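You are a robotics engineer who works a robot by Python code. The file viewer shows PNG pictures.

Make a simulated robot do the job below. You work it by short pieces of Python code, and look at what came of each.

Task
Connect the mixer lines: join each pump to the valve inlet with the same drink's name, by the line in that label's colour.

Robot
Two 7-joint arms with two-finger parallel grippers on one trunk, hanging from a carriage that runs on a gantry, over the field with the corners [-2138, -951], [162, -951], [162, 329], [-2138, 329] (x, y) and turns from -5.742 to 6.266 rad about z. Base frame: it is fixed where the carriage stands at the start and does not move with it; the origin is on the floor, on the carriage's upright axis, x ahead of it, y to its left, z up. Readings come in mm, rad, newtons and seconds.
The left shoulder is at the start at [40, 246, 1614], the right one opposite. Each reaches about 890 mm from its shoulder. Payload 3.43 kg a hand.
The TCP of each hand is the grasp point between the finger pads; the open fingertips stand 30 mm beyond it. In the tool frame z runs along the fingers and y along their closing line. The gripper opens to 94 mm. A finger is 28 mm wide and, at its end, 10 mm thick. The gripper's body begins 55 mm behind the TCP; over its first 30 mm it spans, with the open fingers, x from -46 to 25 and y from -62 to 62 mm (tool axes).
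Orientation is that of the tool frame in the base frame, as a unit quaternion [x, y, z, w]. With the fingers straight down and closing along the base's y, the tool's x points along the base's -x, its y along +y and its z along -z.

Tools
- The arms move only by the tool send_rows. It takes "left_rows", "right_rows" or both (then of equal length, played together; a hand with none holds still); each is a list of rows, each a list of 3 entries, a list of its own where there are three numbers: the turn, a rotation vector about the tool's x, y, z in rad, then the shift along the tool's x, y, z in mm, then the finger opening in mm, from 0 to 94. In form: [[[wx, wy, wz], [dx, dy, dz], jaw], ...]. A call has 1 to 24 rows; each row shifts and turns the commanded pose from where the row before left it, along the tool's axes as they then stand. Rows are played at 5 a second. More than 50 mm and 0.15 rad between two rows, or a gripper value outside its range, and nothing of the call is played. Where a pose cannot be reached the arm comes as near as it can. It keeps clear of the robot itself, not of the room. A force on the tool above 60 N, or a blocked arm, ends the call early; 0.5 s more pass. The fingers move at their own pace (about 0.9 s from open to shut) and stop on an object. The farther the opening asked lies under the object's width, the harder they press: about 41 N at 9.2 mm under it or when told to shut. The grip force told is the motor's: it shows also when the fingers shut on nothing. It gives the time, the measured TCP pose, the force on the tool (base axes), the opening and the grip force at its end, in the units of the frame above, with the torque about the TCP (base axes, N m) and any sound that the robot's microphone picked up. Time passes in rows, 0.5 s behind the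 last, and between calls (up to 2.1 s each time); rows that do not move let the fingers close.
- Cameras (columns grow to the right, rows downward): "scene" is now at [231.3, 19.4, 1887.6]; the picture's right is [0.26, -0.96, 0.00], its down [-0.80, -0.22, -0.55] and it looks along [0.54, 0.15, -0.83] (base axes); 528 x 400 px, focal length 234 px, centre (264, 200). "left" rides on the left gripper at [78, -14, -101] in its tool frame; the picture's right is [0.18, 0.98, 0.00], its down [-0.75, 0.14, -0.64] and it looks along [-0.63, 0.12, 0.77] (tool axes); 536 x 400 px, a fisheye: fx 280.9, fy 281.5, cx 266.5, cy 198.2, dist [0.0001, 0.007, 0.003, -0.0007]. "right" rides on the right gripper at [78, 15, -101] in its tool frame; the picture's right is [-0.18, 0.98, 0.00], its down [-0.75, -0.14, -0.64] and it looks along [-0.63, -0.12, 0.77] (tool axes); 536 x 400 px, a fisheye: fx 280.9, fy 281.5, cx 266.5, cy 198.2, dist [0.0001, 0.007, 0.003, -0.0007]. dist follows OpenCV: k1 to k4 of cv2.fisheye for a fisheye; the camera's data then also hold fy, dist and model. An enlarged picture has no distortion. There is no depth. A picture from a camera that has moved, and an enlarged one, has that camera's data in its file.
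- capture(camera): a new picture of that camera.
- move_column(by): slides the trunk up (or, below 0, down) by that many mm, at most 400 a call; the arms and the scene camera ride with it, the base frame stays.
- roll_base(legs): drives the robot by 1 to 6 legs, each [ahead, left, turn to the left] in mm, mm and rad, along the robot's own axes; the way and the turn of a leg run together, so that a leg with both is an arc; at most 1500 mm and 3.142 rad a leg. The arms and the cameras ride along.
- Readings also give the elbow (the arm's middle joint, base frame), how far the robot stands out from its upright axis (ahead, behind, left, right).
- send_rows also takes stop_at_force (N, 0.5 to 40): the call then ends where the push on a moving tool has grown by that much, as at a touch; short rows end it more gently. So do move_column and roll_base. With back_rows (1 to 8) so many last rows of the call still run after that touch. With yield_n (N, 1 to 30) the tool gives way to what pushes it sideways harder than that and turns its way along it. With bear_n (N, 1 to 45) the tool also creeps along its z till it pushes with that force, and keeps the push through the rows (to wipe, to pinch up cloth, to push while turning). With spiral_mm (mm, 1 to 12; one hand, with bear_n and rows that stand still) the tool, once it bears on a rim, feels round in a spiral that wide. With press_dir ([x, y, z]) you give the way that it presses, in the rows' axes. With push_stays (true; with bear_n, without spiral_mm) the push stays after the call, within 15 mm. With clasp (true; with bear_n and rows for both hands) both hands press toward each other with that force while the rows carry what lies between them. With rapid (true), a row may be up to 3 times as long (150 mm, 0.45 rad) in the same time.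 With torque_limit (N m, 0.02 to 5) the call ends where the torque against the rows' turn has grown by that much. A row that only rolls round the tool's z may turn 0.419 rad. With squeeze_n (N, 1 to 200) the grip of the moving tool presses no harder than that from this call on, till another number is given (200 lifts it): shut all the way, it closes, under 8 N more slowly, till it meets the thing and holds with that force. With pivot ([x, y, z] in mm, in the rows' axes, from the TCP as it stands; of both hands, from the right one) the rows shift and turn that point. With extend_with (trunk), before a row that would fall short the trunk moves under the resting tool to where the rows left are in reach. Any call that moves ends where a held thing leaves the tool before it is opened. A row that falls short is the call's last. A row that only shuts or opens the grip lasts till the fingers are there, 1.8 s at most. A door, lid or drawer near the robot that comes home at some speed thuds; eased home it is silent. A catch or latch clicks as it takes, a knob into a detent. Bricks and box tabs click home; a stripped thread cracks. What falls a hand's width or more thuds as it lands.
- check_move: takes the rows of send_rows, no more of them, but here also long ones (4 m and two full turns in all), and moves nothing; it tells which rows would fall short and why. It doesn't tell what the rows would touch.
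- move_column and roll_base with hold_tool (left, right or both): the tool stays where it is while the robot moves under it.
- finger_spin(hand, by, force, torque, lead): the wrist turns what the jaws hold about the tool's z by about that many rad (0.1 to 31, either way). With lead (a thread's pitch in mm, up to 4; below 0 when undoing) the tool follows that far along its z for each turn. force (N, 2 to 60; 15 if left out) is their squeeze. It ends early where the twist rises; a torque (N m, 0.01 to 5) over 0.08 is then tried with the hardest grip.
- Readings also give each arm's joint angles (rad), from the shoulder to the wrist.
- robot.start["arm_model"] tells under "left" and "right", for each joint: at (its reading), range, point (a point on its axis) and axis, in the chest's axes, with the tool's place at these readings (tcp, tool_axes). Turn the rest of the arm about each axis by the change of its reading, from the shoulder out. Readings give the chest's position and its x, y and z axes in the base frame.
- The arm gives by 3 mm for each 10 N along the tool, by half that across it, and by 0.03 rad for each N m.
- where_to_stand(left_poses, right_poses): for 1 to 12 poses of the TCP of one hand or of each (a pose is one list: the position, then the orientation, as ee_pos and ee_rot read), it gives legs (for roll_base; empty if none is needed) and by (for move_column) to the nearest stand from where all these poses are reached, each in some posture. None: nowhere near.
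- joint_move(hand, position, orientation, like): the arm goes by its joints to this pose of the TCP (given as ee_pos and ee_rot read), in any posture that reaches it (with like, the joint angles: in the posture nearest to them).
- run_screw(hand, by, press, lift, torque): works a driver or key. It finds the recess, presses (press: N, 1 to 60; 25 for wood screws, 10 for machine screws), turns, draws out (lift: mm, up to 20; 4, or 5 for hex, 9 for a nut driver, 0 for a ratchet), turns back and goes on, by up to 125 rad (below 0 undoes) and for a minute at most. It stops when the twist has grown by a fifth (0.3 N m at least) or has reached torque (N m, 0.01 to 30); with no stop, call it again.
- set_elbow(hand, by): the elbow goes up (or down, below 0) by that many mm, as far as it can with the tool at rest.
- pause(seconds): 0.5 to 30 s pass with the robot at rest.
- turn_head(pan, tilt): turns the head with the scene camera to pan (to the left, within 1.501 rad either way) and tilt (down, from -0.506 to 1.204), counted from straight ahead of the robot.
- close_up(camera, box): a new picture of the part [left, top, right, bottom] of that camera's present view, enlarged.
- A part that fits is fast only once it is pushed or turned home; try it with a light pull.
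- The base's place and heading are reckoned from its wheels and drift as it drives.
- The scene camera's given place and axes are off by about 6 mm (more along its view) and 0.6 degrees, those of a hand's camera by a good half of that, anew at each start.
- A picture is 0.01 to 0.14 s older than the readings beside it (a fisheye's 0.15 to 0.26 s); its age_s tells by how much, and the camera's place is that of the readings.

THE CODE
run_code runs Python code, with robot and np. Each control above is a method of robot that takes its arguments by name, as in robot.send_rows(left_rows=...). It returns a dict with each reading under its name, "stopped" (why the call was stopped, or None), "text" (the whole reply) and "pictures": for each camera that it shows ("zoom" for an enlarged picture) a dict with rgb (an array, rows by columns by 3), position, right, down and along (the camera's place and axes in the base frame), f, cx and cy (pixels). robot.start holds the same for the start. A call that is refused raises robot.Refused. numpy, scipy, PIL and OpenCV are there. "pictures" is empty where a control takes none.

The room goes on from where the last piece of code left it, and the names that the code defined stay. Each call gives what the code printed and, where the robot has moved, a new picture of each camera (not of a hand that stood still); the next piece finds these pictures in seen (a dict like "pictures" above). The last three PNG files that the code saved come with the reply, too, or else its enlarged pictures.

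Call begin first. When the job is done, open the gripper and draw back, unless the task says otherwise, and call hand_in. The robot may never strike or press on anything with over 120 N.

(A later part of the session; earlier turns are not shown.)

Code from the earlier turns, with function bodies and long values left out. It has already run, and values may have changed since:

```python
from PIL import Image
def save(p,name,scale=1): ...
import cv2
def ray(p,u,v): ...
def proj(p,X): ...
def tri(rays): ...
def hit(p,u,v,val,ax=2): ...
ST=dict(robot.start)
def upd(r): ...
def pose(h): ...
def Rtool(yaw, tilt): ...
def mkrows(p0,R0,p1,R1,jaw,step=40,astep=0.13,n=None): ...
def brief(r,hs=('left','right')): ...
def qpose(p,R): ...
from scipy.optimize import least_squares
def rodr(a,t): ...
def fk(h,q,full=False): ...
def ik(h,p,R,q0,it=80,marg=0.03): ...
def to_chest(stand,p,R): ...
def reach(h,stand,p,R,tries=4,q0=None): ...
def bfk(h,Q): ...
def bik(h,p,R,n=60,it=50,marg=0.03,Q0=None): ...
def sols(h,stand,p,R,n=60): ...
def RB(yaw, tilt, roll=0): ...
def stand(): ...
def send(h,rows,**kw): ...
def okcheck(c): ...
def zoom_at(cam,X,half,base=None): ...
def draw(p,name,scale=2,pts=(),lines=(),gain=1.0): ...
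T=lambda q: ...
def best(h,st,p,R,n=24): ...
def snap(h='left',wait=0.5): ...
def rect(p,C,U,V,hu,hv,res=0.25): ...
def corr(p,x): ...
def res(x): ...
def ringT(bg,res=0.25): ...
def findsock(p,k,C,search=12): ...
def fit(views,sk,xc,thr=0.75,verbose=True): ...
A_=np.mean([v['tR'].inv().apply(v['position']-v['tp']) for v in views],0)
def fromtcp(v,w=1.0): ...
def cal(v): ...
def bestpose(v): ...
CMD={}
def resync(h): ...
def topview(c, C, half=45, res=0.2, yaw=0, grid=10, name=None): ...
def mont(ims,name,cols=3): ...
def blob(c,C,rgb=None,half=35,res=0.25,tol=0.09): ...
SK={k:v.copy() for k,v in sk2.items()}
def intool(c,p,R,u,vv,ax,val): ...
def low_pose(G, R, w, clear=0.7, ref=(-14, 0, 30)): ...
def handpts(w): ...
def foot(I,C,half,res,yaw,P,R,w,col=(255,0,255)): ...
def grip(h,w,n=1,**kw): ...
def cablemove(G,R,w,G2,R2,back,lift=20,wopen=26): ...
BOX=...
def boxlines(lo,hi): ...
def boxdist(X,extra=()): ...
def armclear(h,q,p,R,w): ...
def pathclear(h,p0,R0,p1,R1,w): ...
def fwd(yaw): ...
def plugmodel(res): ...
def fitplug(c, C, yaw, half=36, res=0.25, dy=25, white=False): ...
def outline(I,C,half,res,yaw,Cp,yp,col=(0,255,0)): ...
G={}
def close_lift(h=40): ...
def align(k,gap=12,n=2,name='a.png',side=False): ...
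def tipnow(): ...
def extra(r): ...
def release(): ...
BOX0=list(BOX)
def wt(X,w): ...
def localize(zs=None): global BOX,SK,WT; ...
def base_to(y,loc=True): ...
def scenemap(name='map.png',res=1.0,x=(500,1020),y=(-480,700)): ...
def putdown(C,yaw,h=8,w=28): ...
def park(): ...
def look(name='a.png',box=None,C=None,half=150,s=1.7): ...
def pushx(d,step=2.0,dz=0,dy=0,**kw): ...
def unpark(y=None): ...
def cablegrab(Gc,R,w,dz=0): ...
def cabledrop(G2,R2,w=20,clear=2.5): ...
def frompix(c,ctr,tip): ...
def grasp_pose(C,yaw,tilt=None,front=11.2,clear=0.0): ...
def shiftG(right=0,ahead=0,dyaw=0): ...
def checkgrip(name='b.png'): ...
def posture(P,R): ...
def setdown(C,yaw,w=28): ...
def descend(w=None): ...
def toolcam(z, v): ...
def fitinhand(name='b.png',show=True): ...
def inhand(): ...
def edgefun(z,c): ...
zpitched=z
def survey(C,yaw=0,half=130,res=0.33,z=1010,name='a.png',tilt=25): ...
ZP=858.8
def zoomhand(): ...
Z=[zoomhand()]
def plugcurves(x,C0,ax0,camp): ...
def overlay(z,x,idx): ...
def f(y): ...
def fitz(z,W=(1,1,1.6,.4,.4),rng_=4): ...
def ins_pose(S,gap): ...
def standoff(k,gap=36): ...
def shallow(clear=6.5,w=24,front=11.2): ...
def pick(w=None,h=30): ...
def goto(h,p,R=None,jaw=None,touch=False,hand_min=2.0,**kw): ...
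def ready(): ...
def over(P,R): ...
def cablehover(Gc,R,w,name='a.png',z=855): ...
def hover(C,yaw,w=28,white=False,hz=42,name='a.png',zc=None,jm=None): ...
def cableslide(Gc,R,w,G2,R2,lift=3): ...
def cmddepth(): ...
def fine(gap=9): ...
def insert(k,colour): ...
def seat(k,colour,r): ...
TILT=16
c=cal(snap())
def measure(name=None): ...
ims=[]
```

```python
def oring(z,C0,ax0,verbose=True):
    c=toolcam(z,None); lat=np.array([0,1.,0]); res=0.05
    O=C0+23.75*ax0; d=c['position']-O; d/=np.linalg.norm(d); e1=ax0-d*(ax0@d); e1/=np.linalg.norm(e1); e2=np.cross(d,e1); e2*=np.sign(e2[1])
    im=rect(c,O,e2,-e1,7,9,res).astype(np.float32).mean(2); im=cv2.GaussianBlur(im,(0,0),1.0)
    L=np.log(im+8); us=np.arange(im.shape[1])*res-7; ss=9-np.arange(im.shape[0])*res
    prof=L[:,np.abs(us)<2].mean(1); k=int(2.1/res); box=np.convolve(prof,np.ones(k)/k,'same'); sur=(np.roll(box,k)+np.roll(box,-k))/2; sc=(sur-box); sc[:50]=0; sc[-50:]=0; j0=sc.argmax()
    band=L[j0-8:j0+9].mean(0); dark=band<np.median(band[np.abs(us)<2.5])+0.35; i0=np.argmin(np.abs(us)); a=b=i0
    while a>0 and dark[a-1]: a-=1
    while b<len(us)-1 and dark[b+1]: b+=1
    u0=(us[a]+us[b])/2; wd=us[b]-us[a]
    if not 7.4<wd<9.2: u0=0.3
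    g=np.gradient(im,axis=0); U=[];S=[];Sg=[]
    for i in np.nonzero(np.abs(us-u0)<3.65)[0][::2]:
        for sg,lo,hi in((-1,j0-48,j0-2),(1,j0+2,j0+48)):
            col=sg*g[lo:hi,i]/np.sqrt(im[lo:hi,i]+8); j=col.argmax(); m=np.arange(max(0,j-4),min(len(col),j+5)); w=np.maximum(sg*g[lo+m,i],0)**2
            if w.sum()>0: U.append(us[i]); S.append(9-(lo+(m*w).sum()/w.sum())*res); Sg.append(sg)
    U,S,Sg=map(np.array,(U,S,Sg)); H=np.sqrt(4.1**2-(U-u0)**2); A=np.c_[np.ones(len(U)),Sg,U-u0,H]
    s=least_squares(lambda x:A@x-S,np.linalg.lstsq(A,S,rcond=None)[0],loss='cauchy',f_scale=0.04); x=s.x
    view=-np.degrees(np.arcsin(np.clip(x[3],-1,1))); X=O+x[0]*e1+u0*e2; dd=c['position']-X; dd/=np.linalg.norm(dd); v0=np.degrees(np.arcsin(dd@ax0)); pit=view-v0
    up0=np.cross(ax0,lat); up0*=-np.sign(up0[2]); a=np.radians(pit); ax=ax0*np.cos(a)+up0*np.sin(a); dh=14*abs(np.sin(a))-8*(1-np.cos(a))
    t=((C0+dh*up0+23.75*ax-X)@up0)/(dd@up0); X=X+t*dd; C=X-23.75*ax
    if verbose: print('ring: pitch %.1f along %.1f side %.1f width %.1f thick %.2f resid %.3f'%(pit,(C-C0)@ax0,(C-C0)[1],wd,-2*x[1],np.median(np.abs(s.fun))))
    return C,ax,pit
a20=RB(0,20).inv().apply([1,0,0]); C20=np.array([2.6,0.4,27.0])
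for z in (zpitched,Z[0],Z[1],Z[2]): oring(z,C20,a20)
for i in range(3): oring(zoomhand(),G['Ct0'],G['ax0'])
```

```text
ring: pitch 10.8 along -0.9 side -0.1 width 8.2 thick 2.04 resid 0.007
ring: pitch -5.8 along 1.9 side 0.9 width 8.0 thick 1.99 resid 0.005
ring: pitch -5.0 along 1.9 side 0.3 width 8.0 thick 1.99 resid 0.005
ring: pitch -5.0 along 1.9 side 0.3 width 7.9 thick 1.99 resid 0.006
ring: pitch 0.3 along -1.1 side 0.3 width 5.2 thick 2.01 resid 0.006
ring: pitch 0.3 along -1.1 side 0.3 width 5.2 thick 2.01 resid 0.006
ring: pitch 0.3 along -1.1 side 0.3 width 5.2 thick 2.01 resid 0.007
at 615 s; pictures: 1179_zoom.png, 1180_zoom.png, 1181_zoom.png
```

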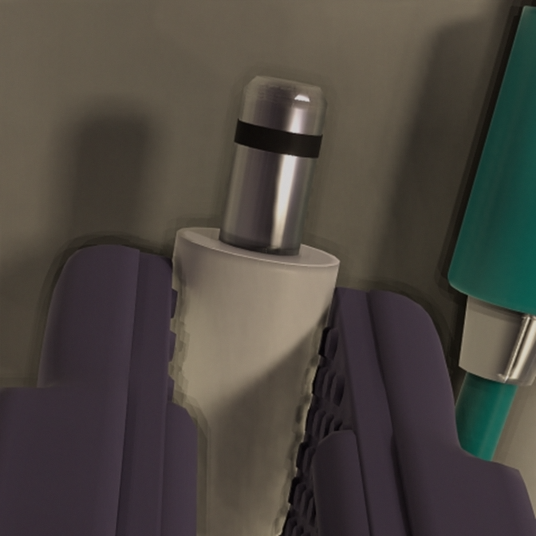

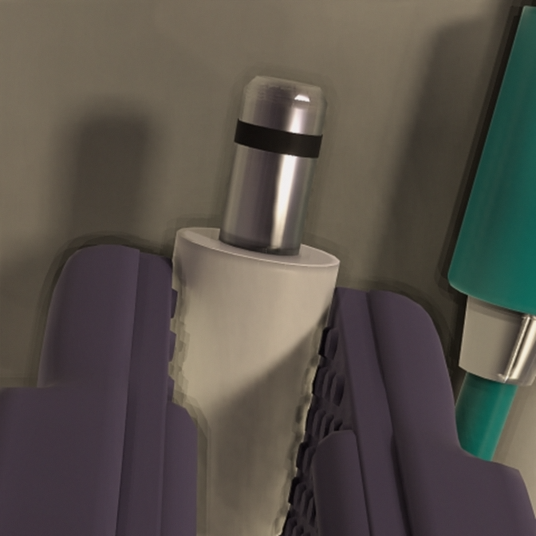

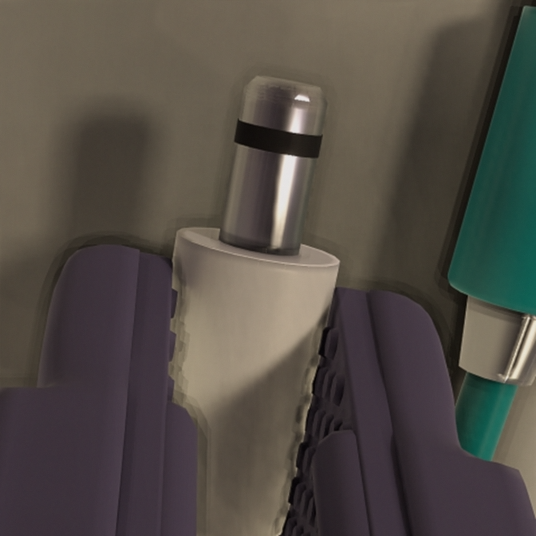

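```python
def measure(name=None):
    z=zoomhand(); C,ax,pit=oring(z,G['Ct0'],G['ax0']); C[1]=np.clip(C[1],0.2,1.2)
    G['Ct']=C; G['ax']=ax; G['tip']=C+29*ax; G['pit']=pit
    G['tilt']=float(np.clip(np.degrees(np.arctan2(ax[2],ax[0])),13,32)); G['ov']=Image.fromarray(z['rgb'])
def standoff(k,gap=38):
    measure()
    P,R=ins_pose(SK[k],gap); goto('left',P,R,step=20,quiet=True)
    v=snap(); c=cal(v); f=findsock(c,k,SK[k],search=8)
    if f and f[1]>0.75:
        X=hit(c,*f[0],SK[k][2]); print('socket seen: dx,dy',(X-SK[k])[:2],'score',round(f[1],2)); G['S']=SK[k]+0.7*(X-SK[k])
    else: print('socket not seen',f); G['S']=SK[k].copy()
    measure(); print('tilt',round(G['tilt'],1))
    mont([G['ov'].resize((400,400)),Image.fromarray(v['rgb'][:200,130:410]).resize((560,400))],'c.png')
k='Psoda'
goto('left',[810,-270,915],RB(-70,TILT),step=20,quiet=True)
goto('left',[860,-190,925],RB(-30,TILT),step=20,quiet=True)
standoff(k); look('b.png',C=[830,-100,900],s=1.3,half=120)
```

```text
ring: pitch 0.1 along -1.1 side 0.4 width 7.9 thick 2.02 resid 0.008
socket seen: dx,dy [-0.2  -0.34] score 0.89
ring: pitch 0.3 along -1.1 side 0.5 width 8.0 thick 2.02 resid 0.007
tilt 15.7
at 620 s; pictures: scene, left, c.png, b.png
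```

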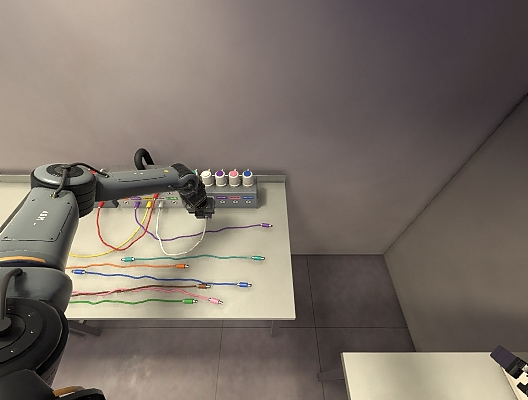

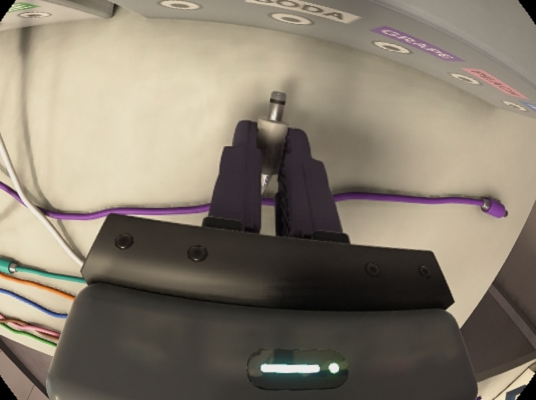

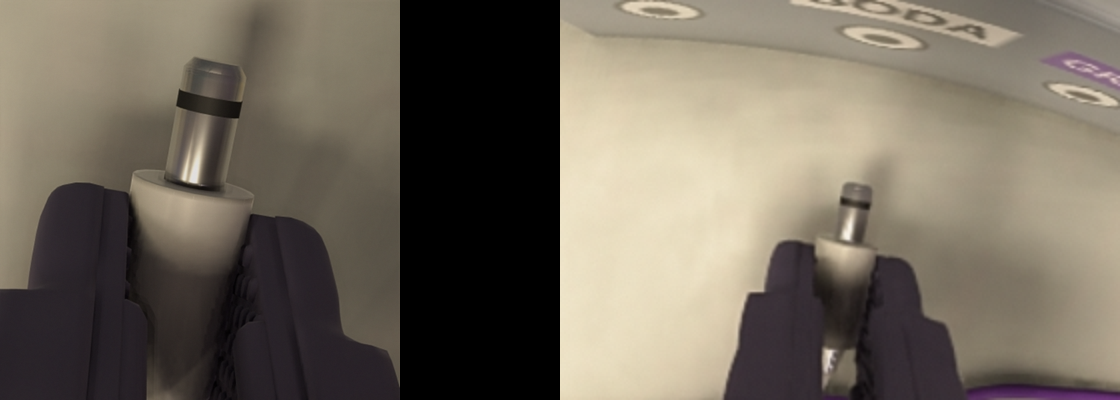

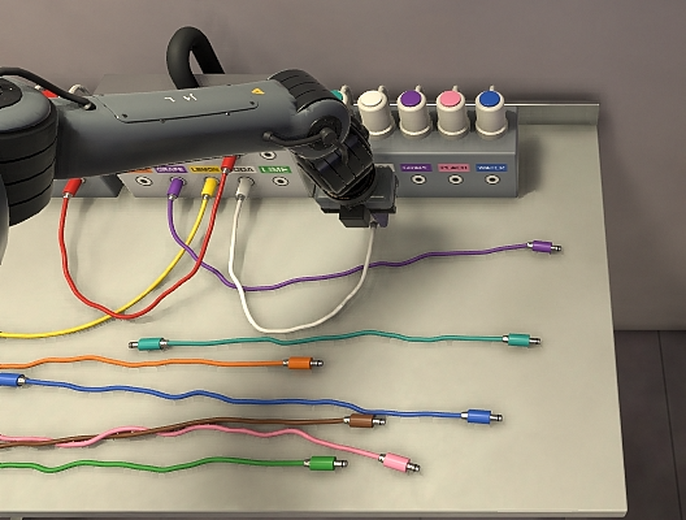

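```python
if insert(k,'white'):
    hover([884,-384],-97,w=28)
```

```text
clear at home [45.6  2.6 40.6] camera 19.9
fine [array([-0.3, -2.7]), array([-0.3,  0.3])]
depth [4.59 0.69 0.05] F [1.  0.  0.8] w 14.4 ['stopped in row 8 (left hand): the force on the tool changed ']
depth [8.09 0.17 0.08] F [-2.7  0.2  2.3] w 14.4 []
depth [10.94 -0.97  0.04] F [-11.6   1.    7. ] w 14.4 []
depth [14.94 -0.1  -0.21] F [-9.6  1.2  7.2] w 14.4 ['heard: snap']
depth [15.59  0.01  0.32] F [-10.3   1.5   5.9] w 14.4 []
depth [15.54  0.09  0.35] F [ 2.3  0.  -0.8] w 14.4 []
depth [15.54  0.03  0.35] F [ 2.3  0.  -0.9] w 14.4 []
grip 27.3 0.0 F [-0.8  0.2  0.4] 
DONE Psoda 7
plug [ 883.06 -383.48  858.8 ] -97.6 score 5.07 [1.103, 0.737, -1.522, 0.7, -0.969, 0.209, -2.501]
at 641 s; pictures: scene, left, c.png, a.png
```

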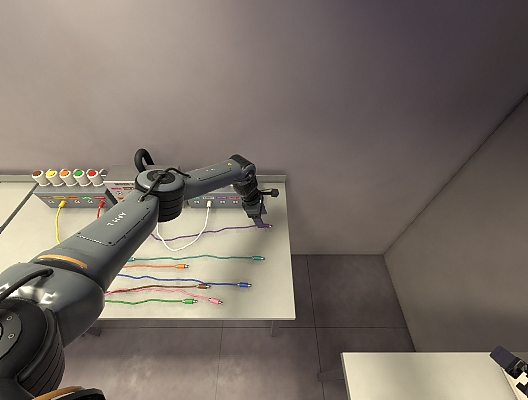

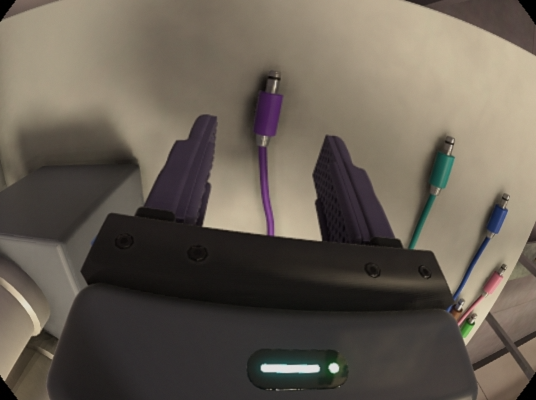

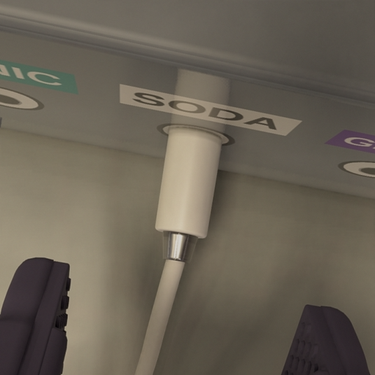

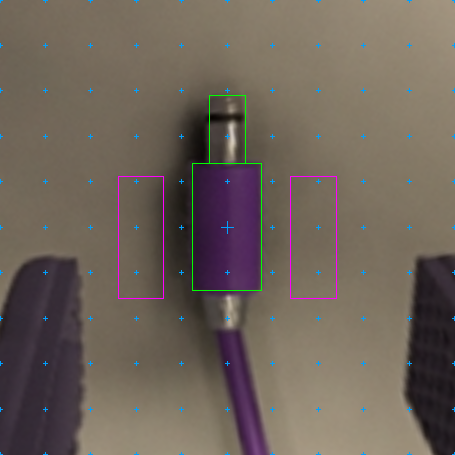

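```python
pick(28,h=15); k='Pgrape'
goto('left',[875,-310,915],RB(-70,TILT),step=20,quiet=True)
goto('left',[885,-235,925],RB(-30,TILT),step=20,quiet=True)
standoff(k); look('b.png',C=[830,-100,900],s=1.3,half=120)
```

```text
grip 28.4 0.1 F [ 0.6  0.4 -0.3] 
at grasp: err [0.2  0.7  0.59] F [ 0.5 -0.3  0.3]
grip 14.6 41.0 F [-0.5 -0.5  0.5] 
ring: pitch -0.3 along 0.0 side 0.4 width 8.0 thick 2.02 resid 0.008
socket seen: dx,dy [-0.   -0.39] score 0.91
ring: pitch -0.0 along 0.0 side 0.5 width 8.1 thick 2.03 resid 0.007
tilt 16.0
at 653 s; pictures: scene, left, c.png, b.png
```

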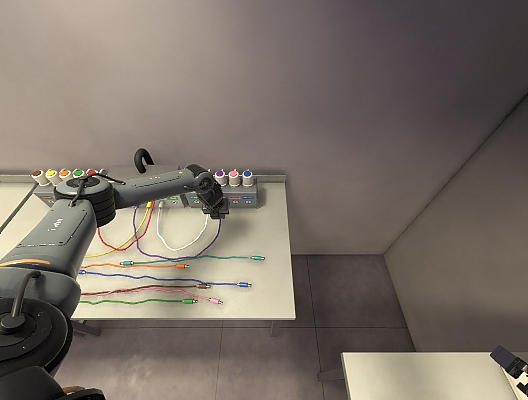

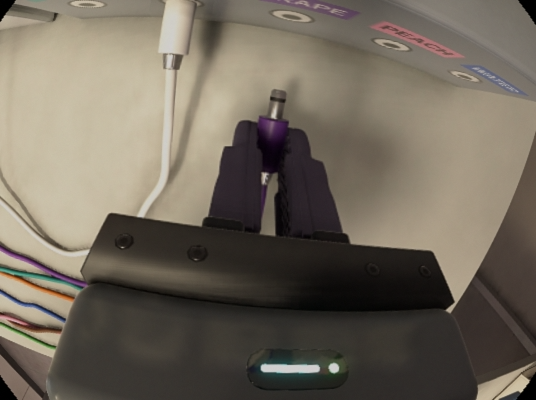

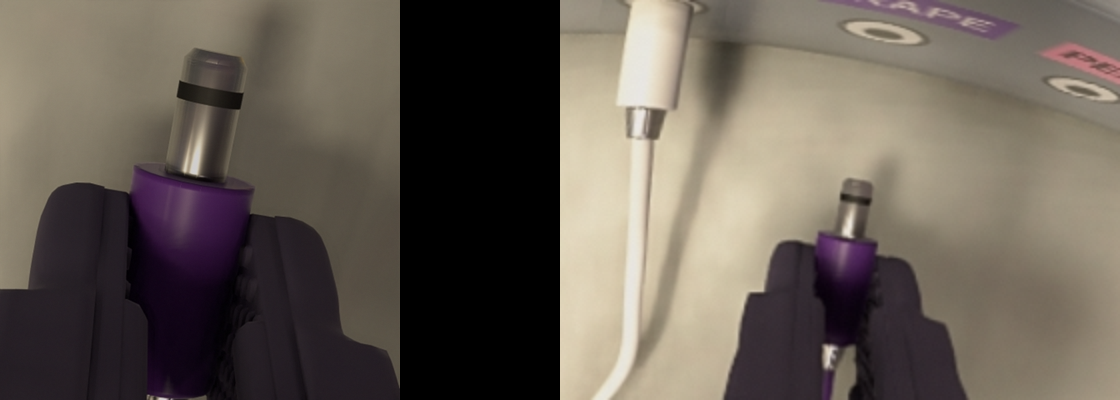

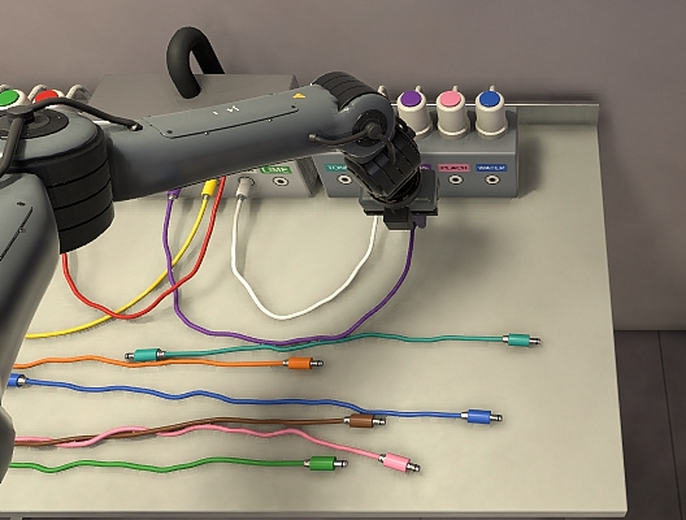

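```python
if insert(k,'purple'): park(); base_to(0); scenemap()
```

```text
clear at home [47.3  3.4 40.9] camera 20.6
fine [array([-0.1,  0.4])]
depth [ 7.03 -0.01 -0.77] F [-2.6  0.7  1.3] w 14.5 []
depth [13.74  0.56 -0.7 ] F [-9.1  1.   4.5] w 14.5 ['heard: snap']
depth [14.64 -0.67  0.17] F [-11.5   1.3   8.3] w 14.5 []
depth [14.63 -0.56  0.29] F [ 5.2 -0.8 -2.9] w 14.5 []
depth [14.59 -0.56  0.21] F [-1.2  0.1  2.7] w 14.5 []
grip 27.3 0.1 F [-0.7 -0.3 -0.3] 
DONE Pgrape 8
base [158.0, -1.7, -0.801] None
localized 21 [ 0.05 -0.27] -0.01 med 0.07
at 673 s; pictures: scene, right, left, c.png, map.png
```

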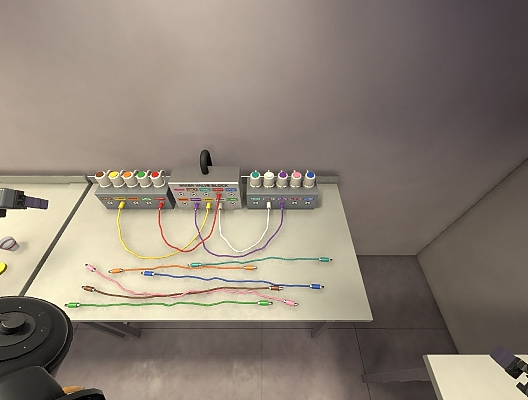

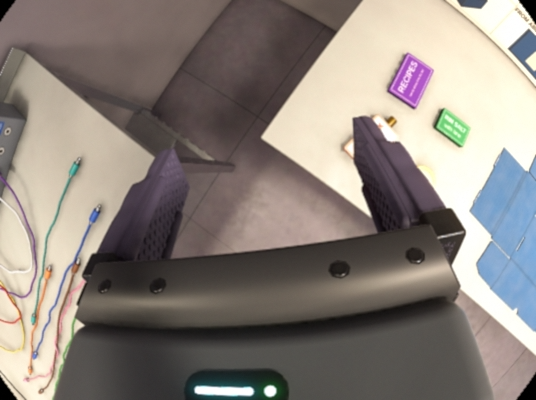

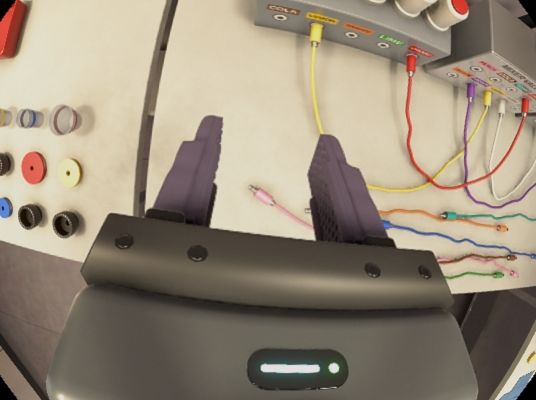

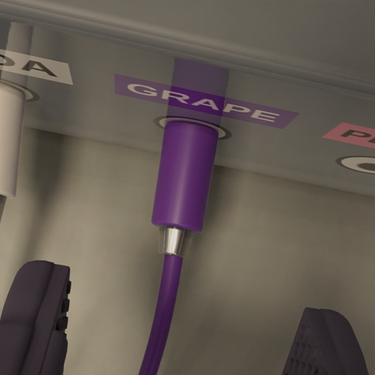

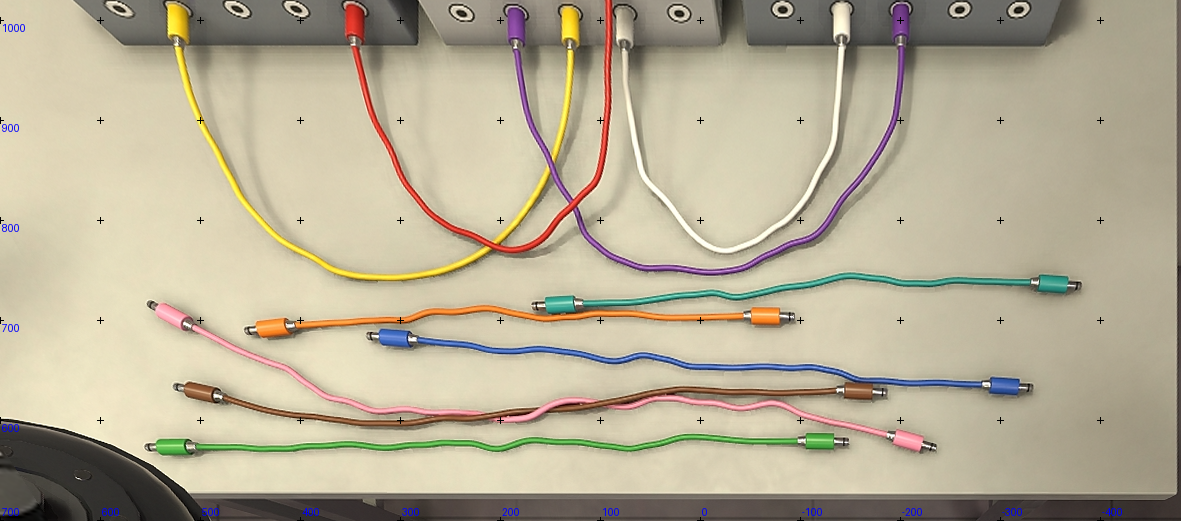

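```python
base_to(320); hover([692,430],95,w=26)
```

```text
base [155.1, 313.0, -0.801] None
localized 22 [-0.26  0.18] -0.02 med 0.05
posture [1.314, 1.241, -1.504, 1.765, -1.34, -0.387, -0.271]
plug [691.7 425.2 858.8] 96.8 score 7.95 [1.201, 1.169, -1.895, 1.754, -1.216, -0.284, 1.487]
at 684 s; pictures: scene, right, left, a.png
```

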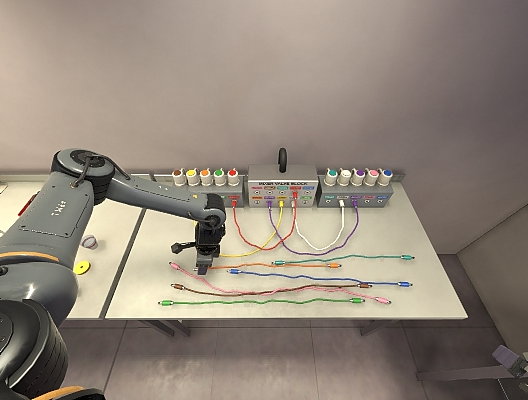

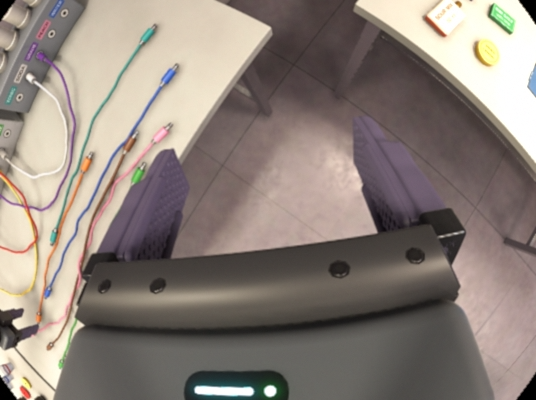

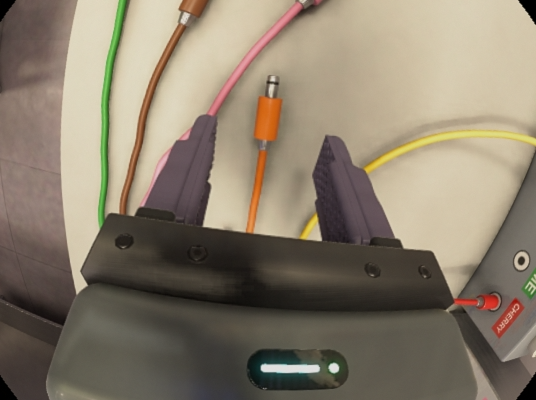

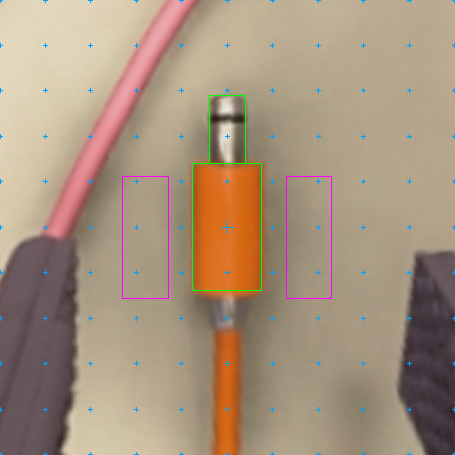

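```python
pick(26,h=12)
goto('left',[735,470,897],RB(75,TILT),step=15,quiet=True)
goto('left',[765,580,897],RB(78,TILT),step=20,quiet=True)
R=RB(82,TILT); P=np.array([778,672,ZP+0.8])-R.apply(G['Ct'])
goto('left',P+[0,0,10],R,step=20,quiet=True)
look('a.png',C=[760,280,860],s=1.4,half=130)
```

```text
grip 26.2 0.0 F [ 0.3  0.5 -0.6] 
at grasp: err [-2.04 -0.56 -0.32] F [ 0.  -0.2  1. ]
grip 14.5 40.8 F [-0.2 -0.2  0.3]
at 695 s; pictures: scene, left, a.png
```

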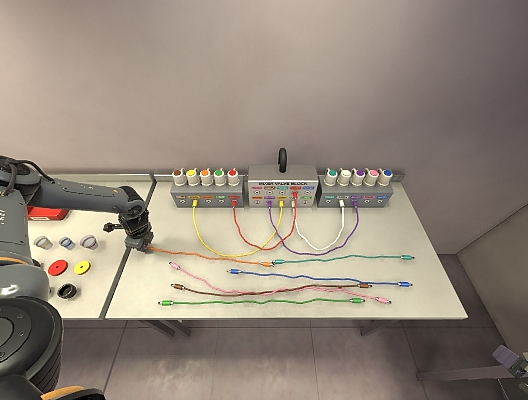

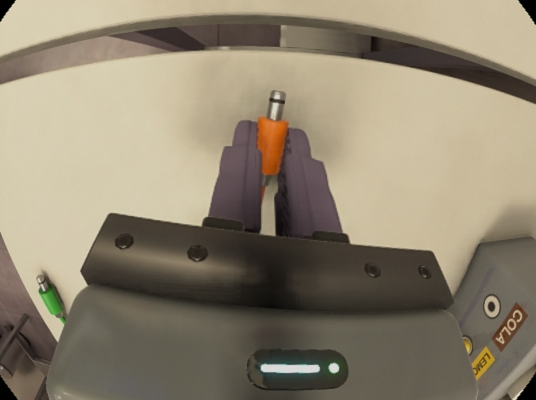

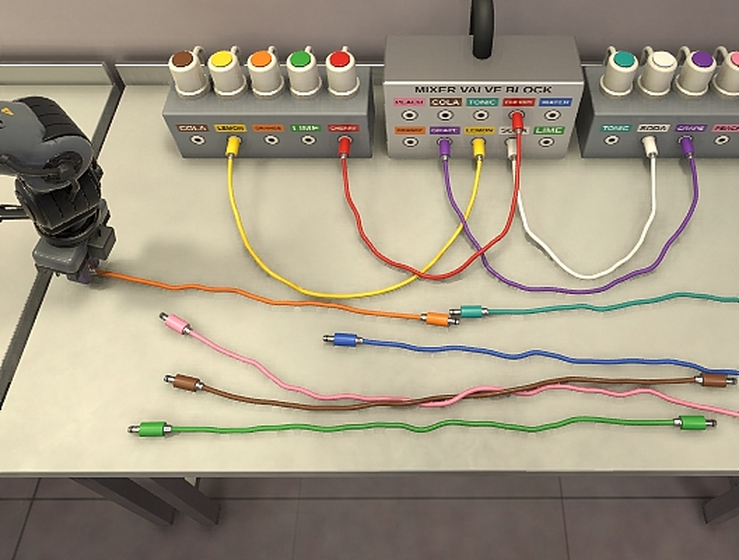

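```python
setdown([778,674],82,w=26)
park(); base_to(160)
hover([704,181],-95,w=24)
```

```text
grip 26.4 0.1 F [ 0.  -0.2 -0.1] 
base [156.6, 161.5, -0.806] None
localized 22 [-0.16 -0.  ] -0.01 med 0.05
posture [1.377, 1.248, -1.607, 1.77, -1.293, -0.375, -0.267]
plug [709.   187.71 858.8 ] -98.0 score 7.44 [1.11, 1.389, -1.894, 1.815, -0.583, -0.108, -2.124]
at 713 s; pictures: scene, right, left, a.png
```

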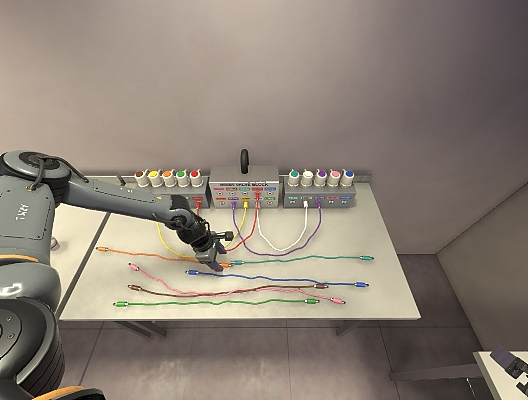

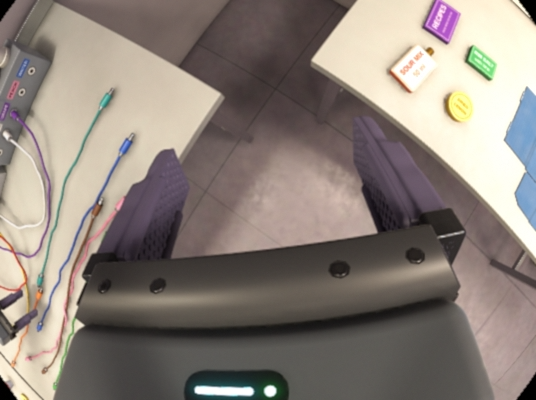

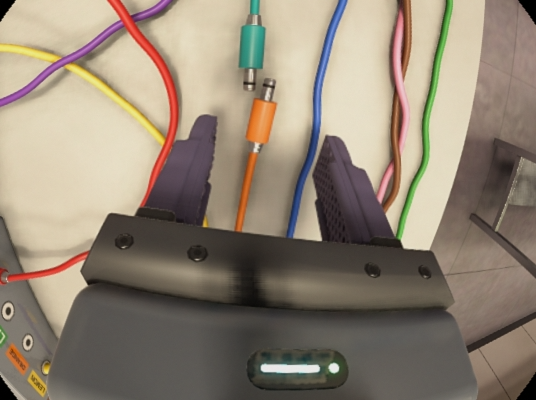

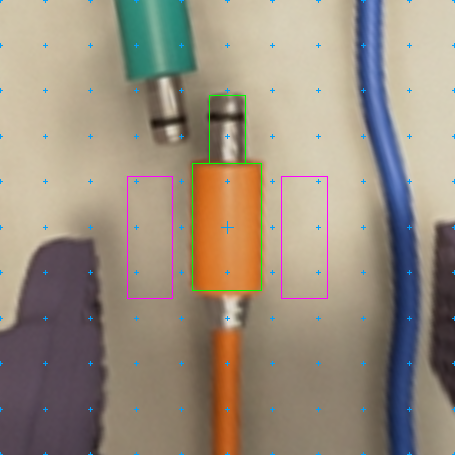

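```python
pick(24,h=40); k='Vorange'
goto('left',[780,200,940],RB(-60,TILT),step=20,quiet=True)
goto('left',[870,222,935],RB(-15,TILT),step=20,quiet=True)
standoff(k); look('b.png',C=[830,300,900],s=1.3,half=130)
```

```text
grip 24.5 0.0 F [ 0.8 -0.3 -1.1] 
at grasp: err [ 0.81 -0.4   0.54] F [0.9 0.1 0.2]
grip 14.2 41.1 F [ 0.1 -0.2 -0.1] 
ring: pitch 1.3 along 0.9 side 0.5 width 8.0 thick 2.02 resid 0.007
socket seen: dx,dy [ 0.92 -0.32] score 0.82
ring: pitch 1.3 along 0.9 side 0.5 width 8.0 thick 2.02 resid 0.006
tilt 14.8
at 725 s; pictures: scene, left, c.png, b.png
```

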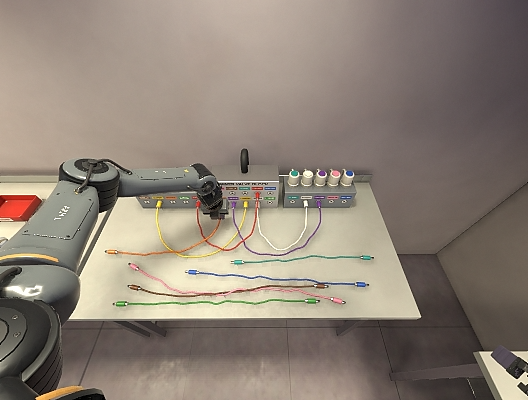

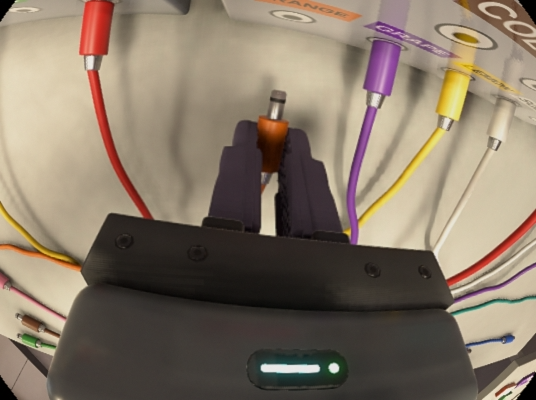

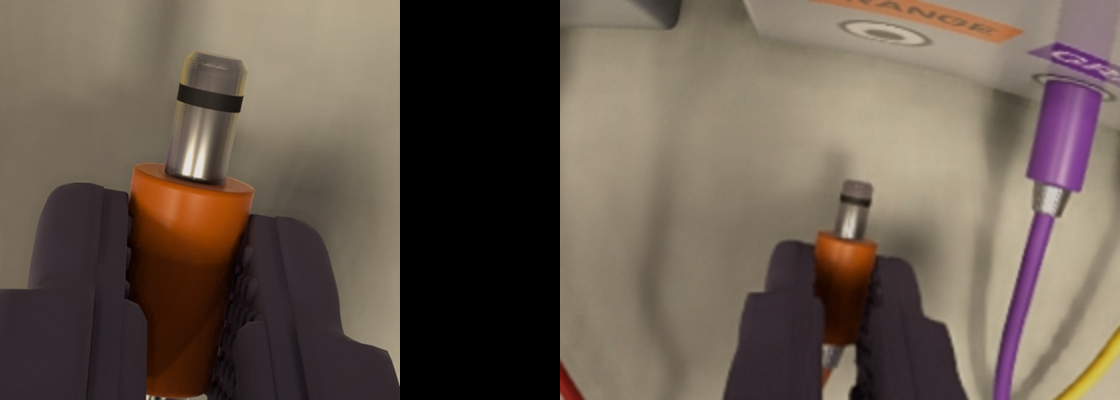

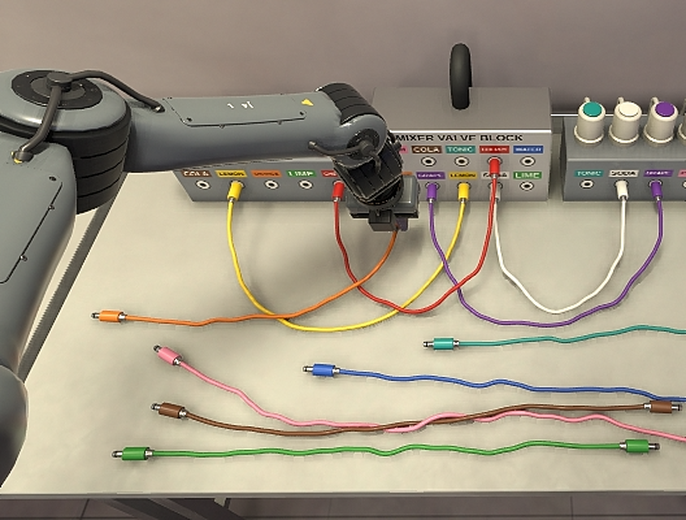

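```python
if insert(k,'orange'): park(); base_to(325); scenemap(y=(-400,760))
```

```text
clear at home [19.   2.3 36.5] camera 10.9
fine [array([0.1, 0.8]), array([-1. ,  0.4]), array([-0.9,  0.3])]
depth [6.11 0.34 0.89] F [-2.1 -1.5  0.8] w 14.5 []
depth [14.86 -0.84  0.86] F [-9.6  0.3  1.9] w 14.5 ['heard: snap']
depth [16.16 -0.24  0.86] F [-8.8  0.5  1.8] w 14.5 []
depth [16.21 -0.16  0.95] F [ 3.9 -2.  -4.9] w 14.5 []
depth [16.21 -0.16  0.95] F [-1.2  0.2 -0.1] w 14.5 []
grip 26.4 0.0 F [-0.3 -0.1 -0.6] 
DONE Vorange 9
base [156.6, 326.8, -0.808] None
localized 21 [-0.27  0.17] -0.01 med 0.05
at 746 s; pictures: scene, right, left, c.png, map.png
```

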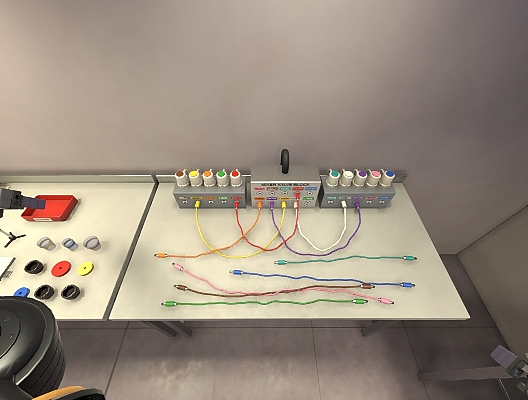

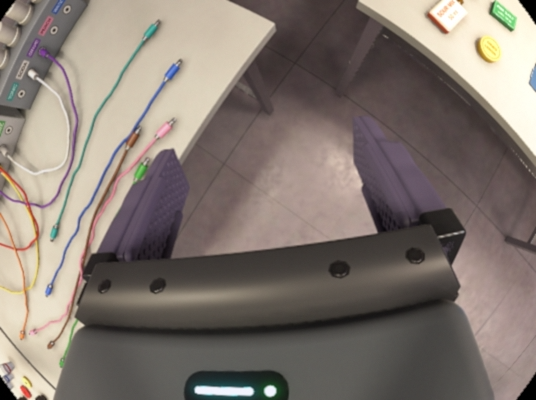

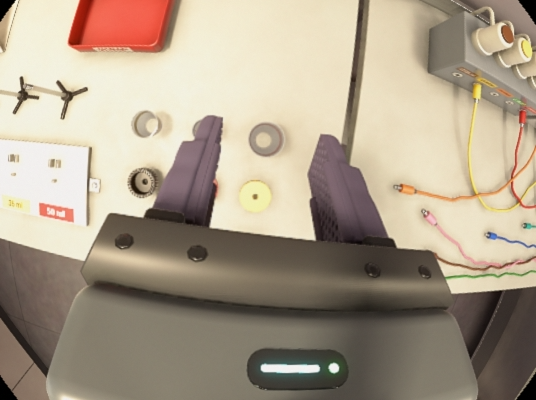

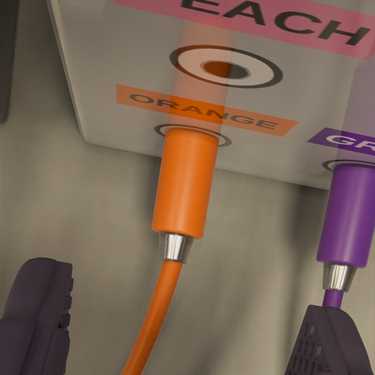

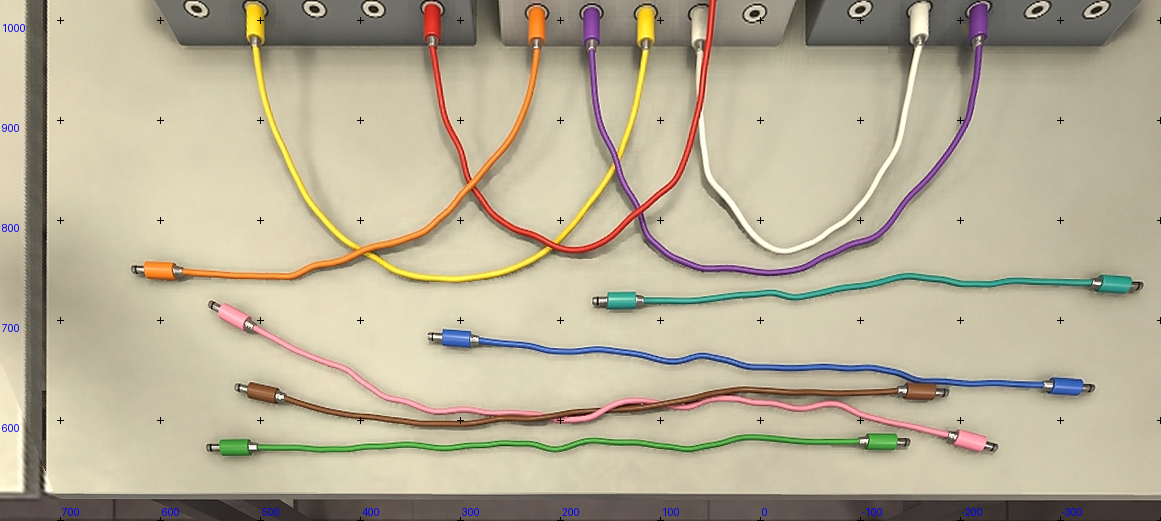

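```python
hover([750,599],88,w=28)
pick(28,h=30); k='Porange'
goto('left',[810,520,940],RB(60,TILT),step=20,quiet=True)
goto('left',[870,445,940],RB(15,TILT),step=20,quiet=True)
standoff(k); look('b.png',C=[830,300,900],s=1.3,half=130); print(ST['left_joint angles'])
```

```text
posture [1.232, 1.244, -1.421, 1.761, -1.342, -0.4, -0.284]
plug [748.99 598.64 858.8 ] 87.7 score 7.5 [0.799, 1.485, -1.583, 1.639, -1.014, -0.286, 0.923]
grip 28.6 0.0 F [-0.3  0.   0.2] 
at grasp: err [-0.04 -0.11  0.25] F [ 0.3  0.  -1. ]
grip 14.7 40.9 F [ 0.3  0.  -1. ] 
ring: pitch 7.6 along -0.3 side -1.1 width 8.0 thick 1.95 resid 0.008
socket seen: dx,dy [ 0.04 -0.4 ] score 0.83
ring: pitch 7.6 along -0.3 side -1.1 width 7.9 thick 1.95 resid 0.007
tilt 13.0
[0.963, 1.208, -1.567, 1.22, -0.806, -0.171, -0.773]
at 765 s; pictures: scene, left, a.png, c.png, b.png
```

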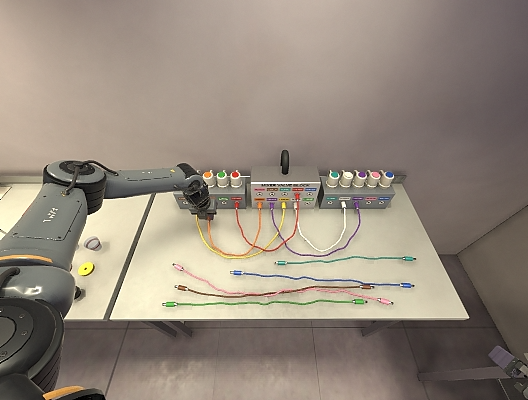

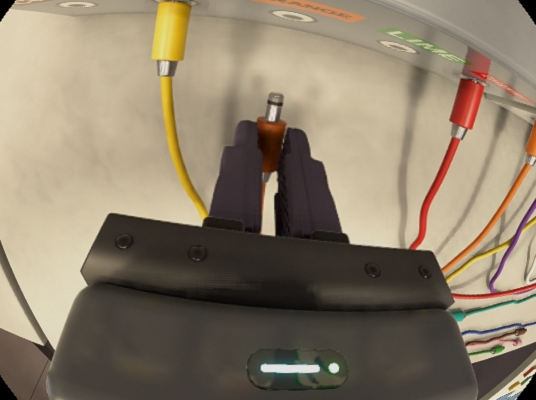

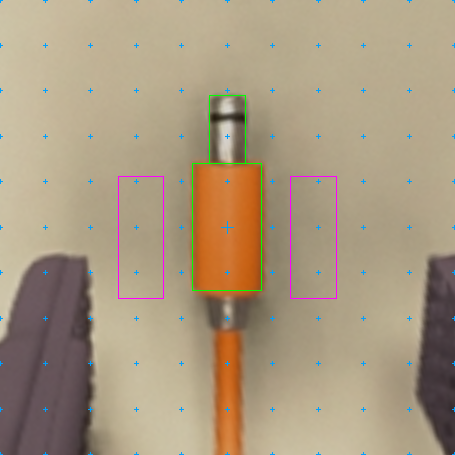

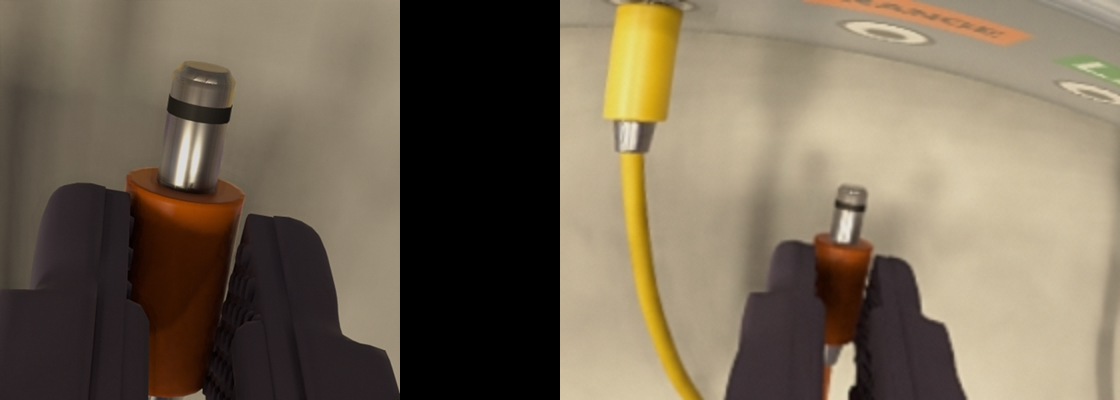

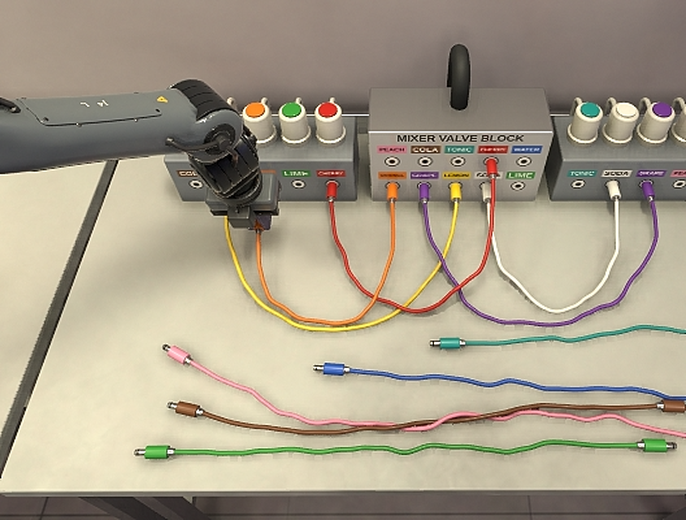

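```python
def reseat(C,yaw=0,w=21):
    P,R=grasp_pose(C,yaw)
    goto('left',P+[0,0,14],R,step=15,quiet=True)
    r=goto('left',P+[0,0,1.5],R,step=3,stop_at_force=3,touch=True,quiet=True); print('down to',pose('left')[0]-P)
    grip('left',w,n=3,squeeze_n=200)
    goto('left',P,R,step=3,stop_at_force=3,touch=True,quiet=True)
    v=snap(); c=cal(v); Cp,yp,s=fitplug(c,[C[0],C[1],ZP],yaw,dy=15); print('plug',Cp,yp,s,'hand err',bestpose(v)[0]-P); G.update(C=Cp,yaw=yp,w=w)
    outline(topview(c,Cp,half=40,yaw=yaw),Cp,40,0.2,yaw,Cp,yp).save('a.png'); save(zoomhand(),'b.png',0.75)
reseat([905,428])
```

```text
STOPPED stopped in row 5 (left hand): the force on the tool changed by as much as was asked; the commanded pose now lies on the row's line, as far along as the tool got
down to [0.83 0.6  6.6 ]
grip 20.9 0.0 F [0.  0.6 0.2] 
plug [904.28 430.72 858.8 ] 1.4800000000000002 3.8620822429656982 hand err [-1.28  0.04  0.26]
at 770 s; pictures: scene, left, a.png, b.png
```

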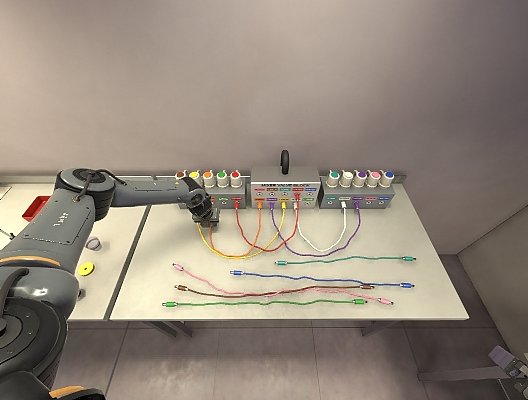

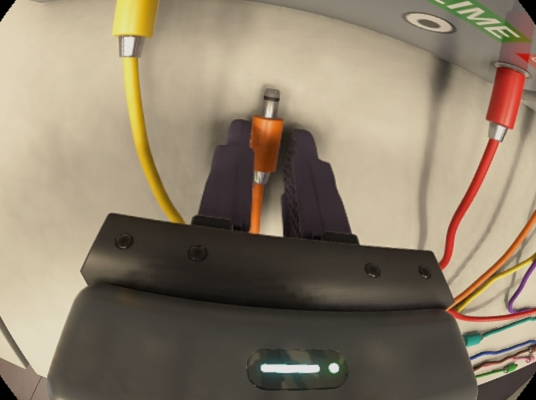

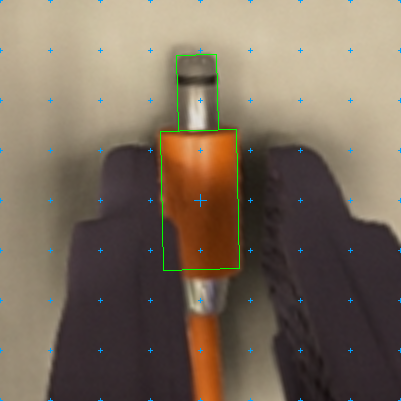

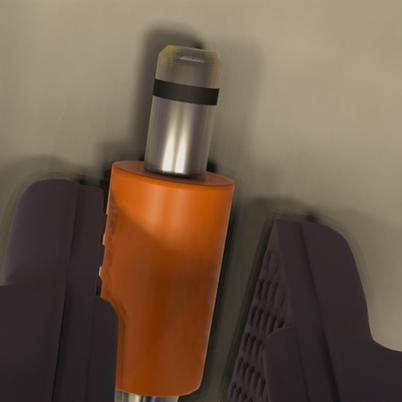

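```python
def regrip(h=25):
    P,R=grasp_pose(G['C'],G['yaw']); p,_=bestpose(snap()); e=P-p; e[2]=min(0,e[2])*0.5
    goto('left',CMD['left'][0]+0.7*e,step=3,stop_at_force=3,touch=True,K=0,quiet=True)
    r=grip('left',0); v=snap(); G['pg'],G['Rg']=bestpose(v); G['vc']=v; G['yaw']=float(np.degrees(np.arctan2(*G['Rg'].apply([1,0,0])[1::-1]))); inhand(); measure()
    goto('left',CMD['left'][0]+[0,0,h],step=12,quiet=True)
def measure(name=None):
    z=zoomhand(); C,ax,pit=oring(z,G['Ct0'],G['ax0']); G['side']=C[1]-G['Ct0'][1]; C[1]=np.clip(C[1],0.2,1.2)
    G['Ct']=C; G['ax']=ax; G['tip']=C+29*ax; G['pit']=pit
    G['tilt']=float(np.clip(np.degrees(np.arctan2(ax[2],ax[0])),13,32)); G['ov']=Image.fromarray(z['rgb'])
def good(): 
    ok=G['side']>-0.15 and -8<G['pit']<4.5
    if not ok: print('SEAT IN FINGERS DOUBTFUL')
    return ok
regrip(); standoff(k)
if good() and insert(k,'orange'): park(); base_to(60); scenemap()
```

```text
grip 14.2 41.1 F [-1.   0.4  0.1] 
ring: pitch 0.4 along -0.5 side -0.1 width 9.0 thick 2.03 resid 0.008
ring: pitch 0.1 along -0.5 side 0.4 width 8.1 thick 2.03 resid 0.007
socket seen: dx,dy [-0.57 -0.42] score 0.88
ring: pitch 0.1 along -0.5 side 0.4 width 8.1 thick 2.03 resid 0.007
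tilt 15.9
clear at home [46.   2.1 41.9] camera 21.5
fine [array([-0.5,  1.5]), array([0.7, 0.8]), array([ 0.1, -0.3])]
depth [ 6.08 -0.36  0.53] F [-4.8 -1.2  0.8] w 14.2 []
depth [13.77  0.68  0.58] F [-10.    0.7   1.6] w 14.2 []
depth [15.33  0.11  1.06] F [-9.2  0.1  3. ] w 14.2 ['heard: snap']
depth [14.87  0.51  0.78] F [-11.4   0.4   3.2] w 14.2 []
depth [14.88  0.58  0.89] F [ 4.8 -0.6 -6.9] w 14.2 []
depth [14.83  0.58  0.81] F [-1.  -0.4 -3.4] w 14.2 []
grip 27.2 0.0 F [ 0.1 -0.2 -0.2] 
DONE Porange 10
base [163.8, 59.8, -0.805] None
localized 21 [ 0.09 -0.12] 0.01 med 0.06
at 797 s; pictures: scene, right, left, c.png, map.png
```

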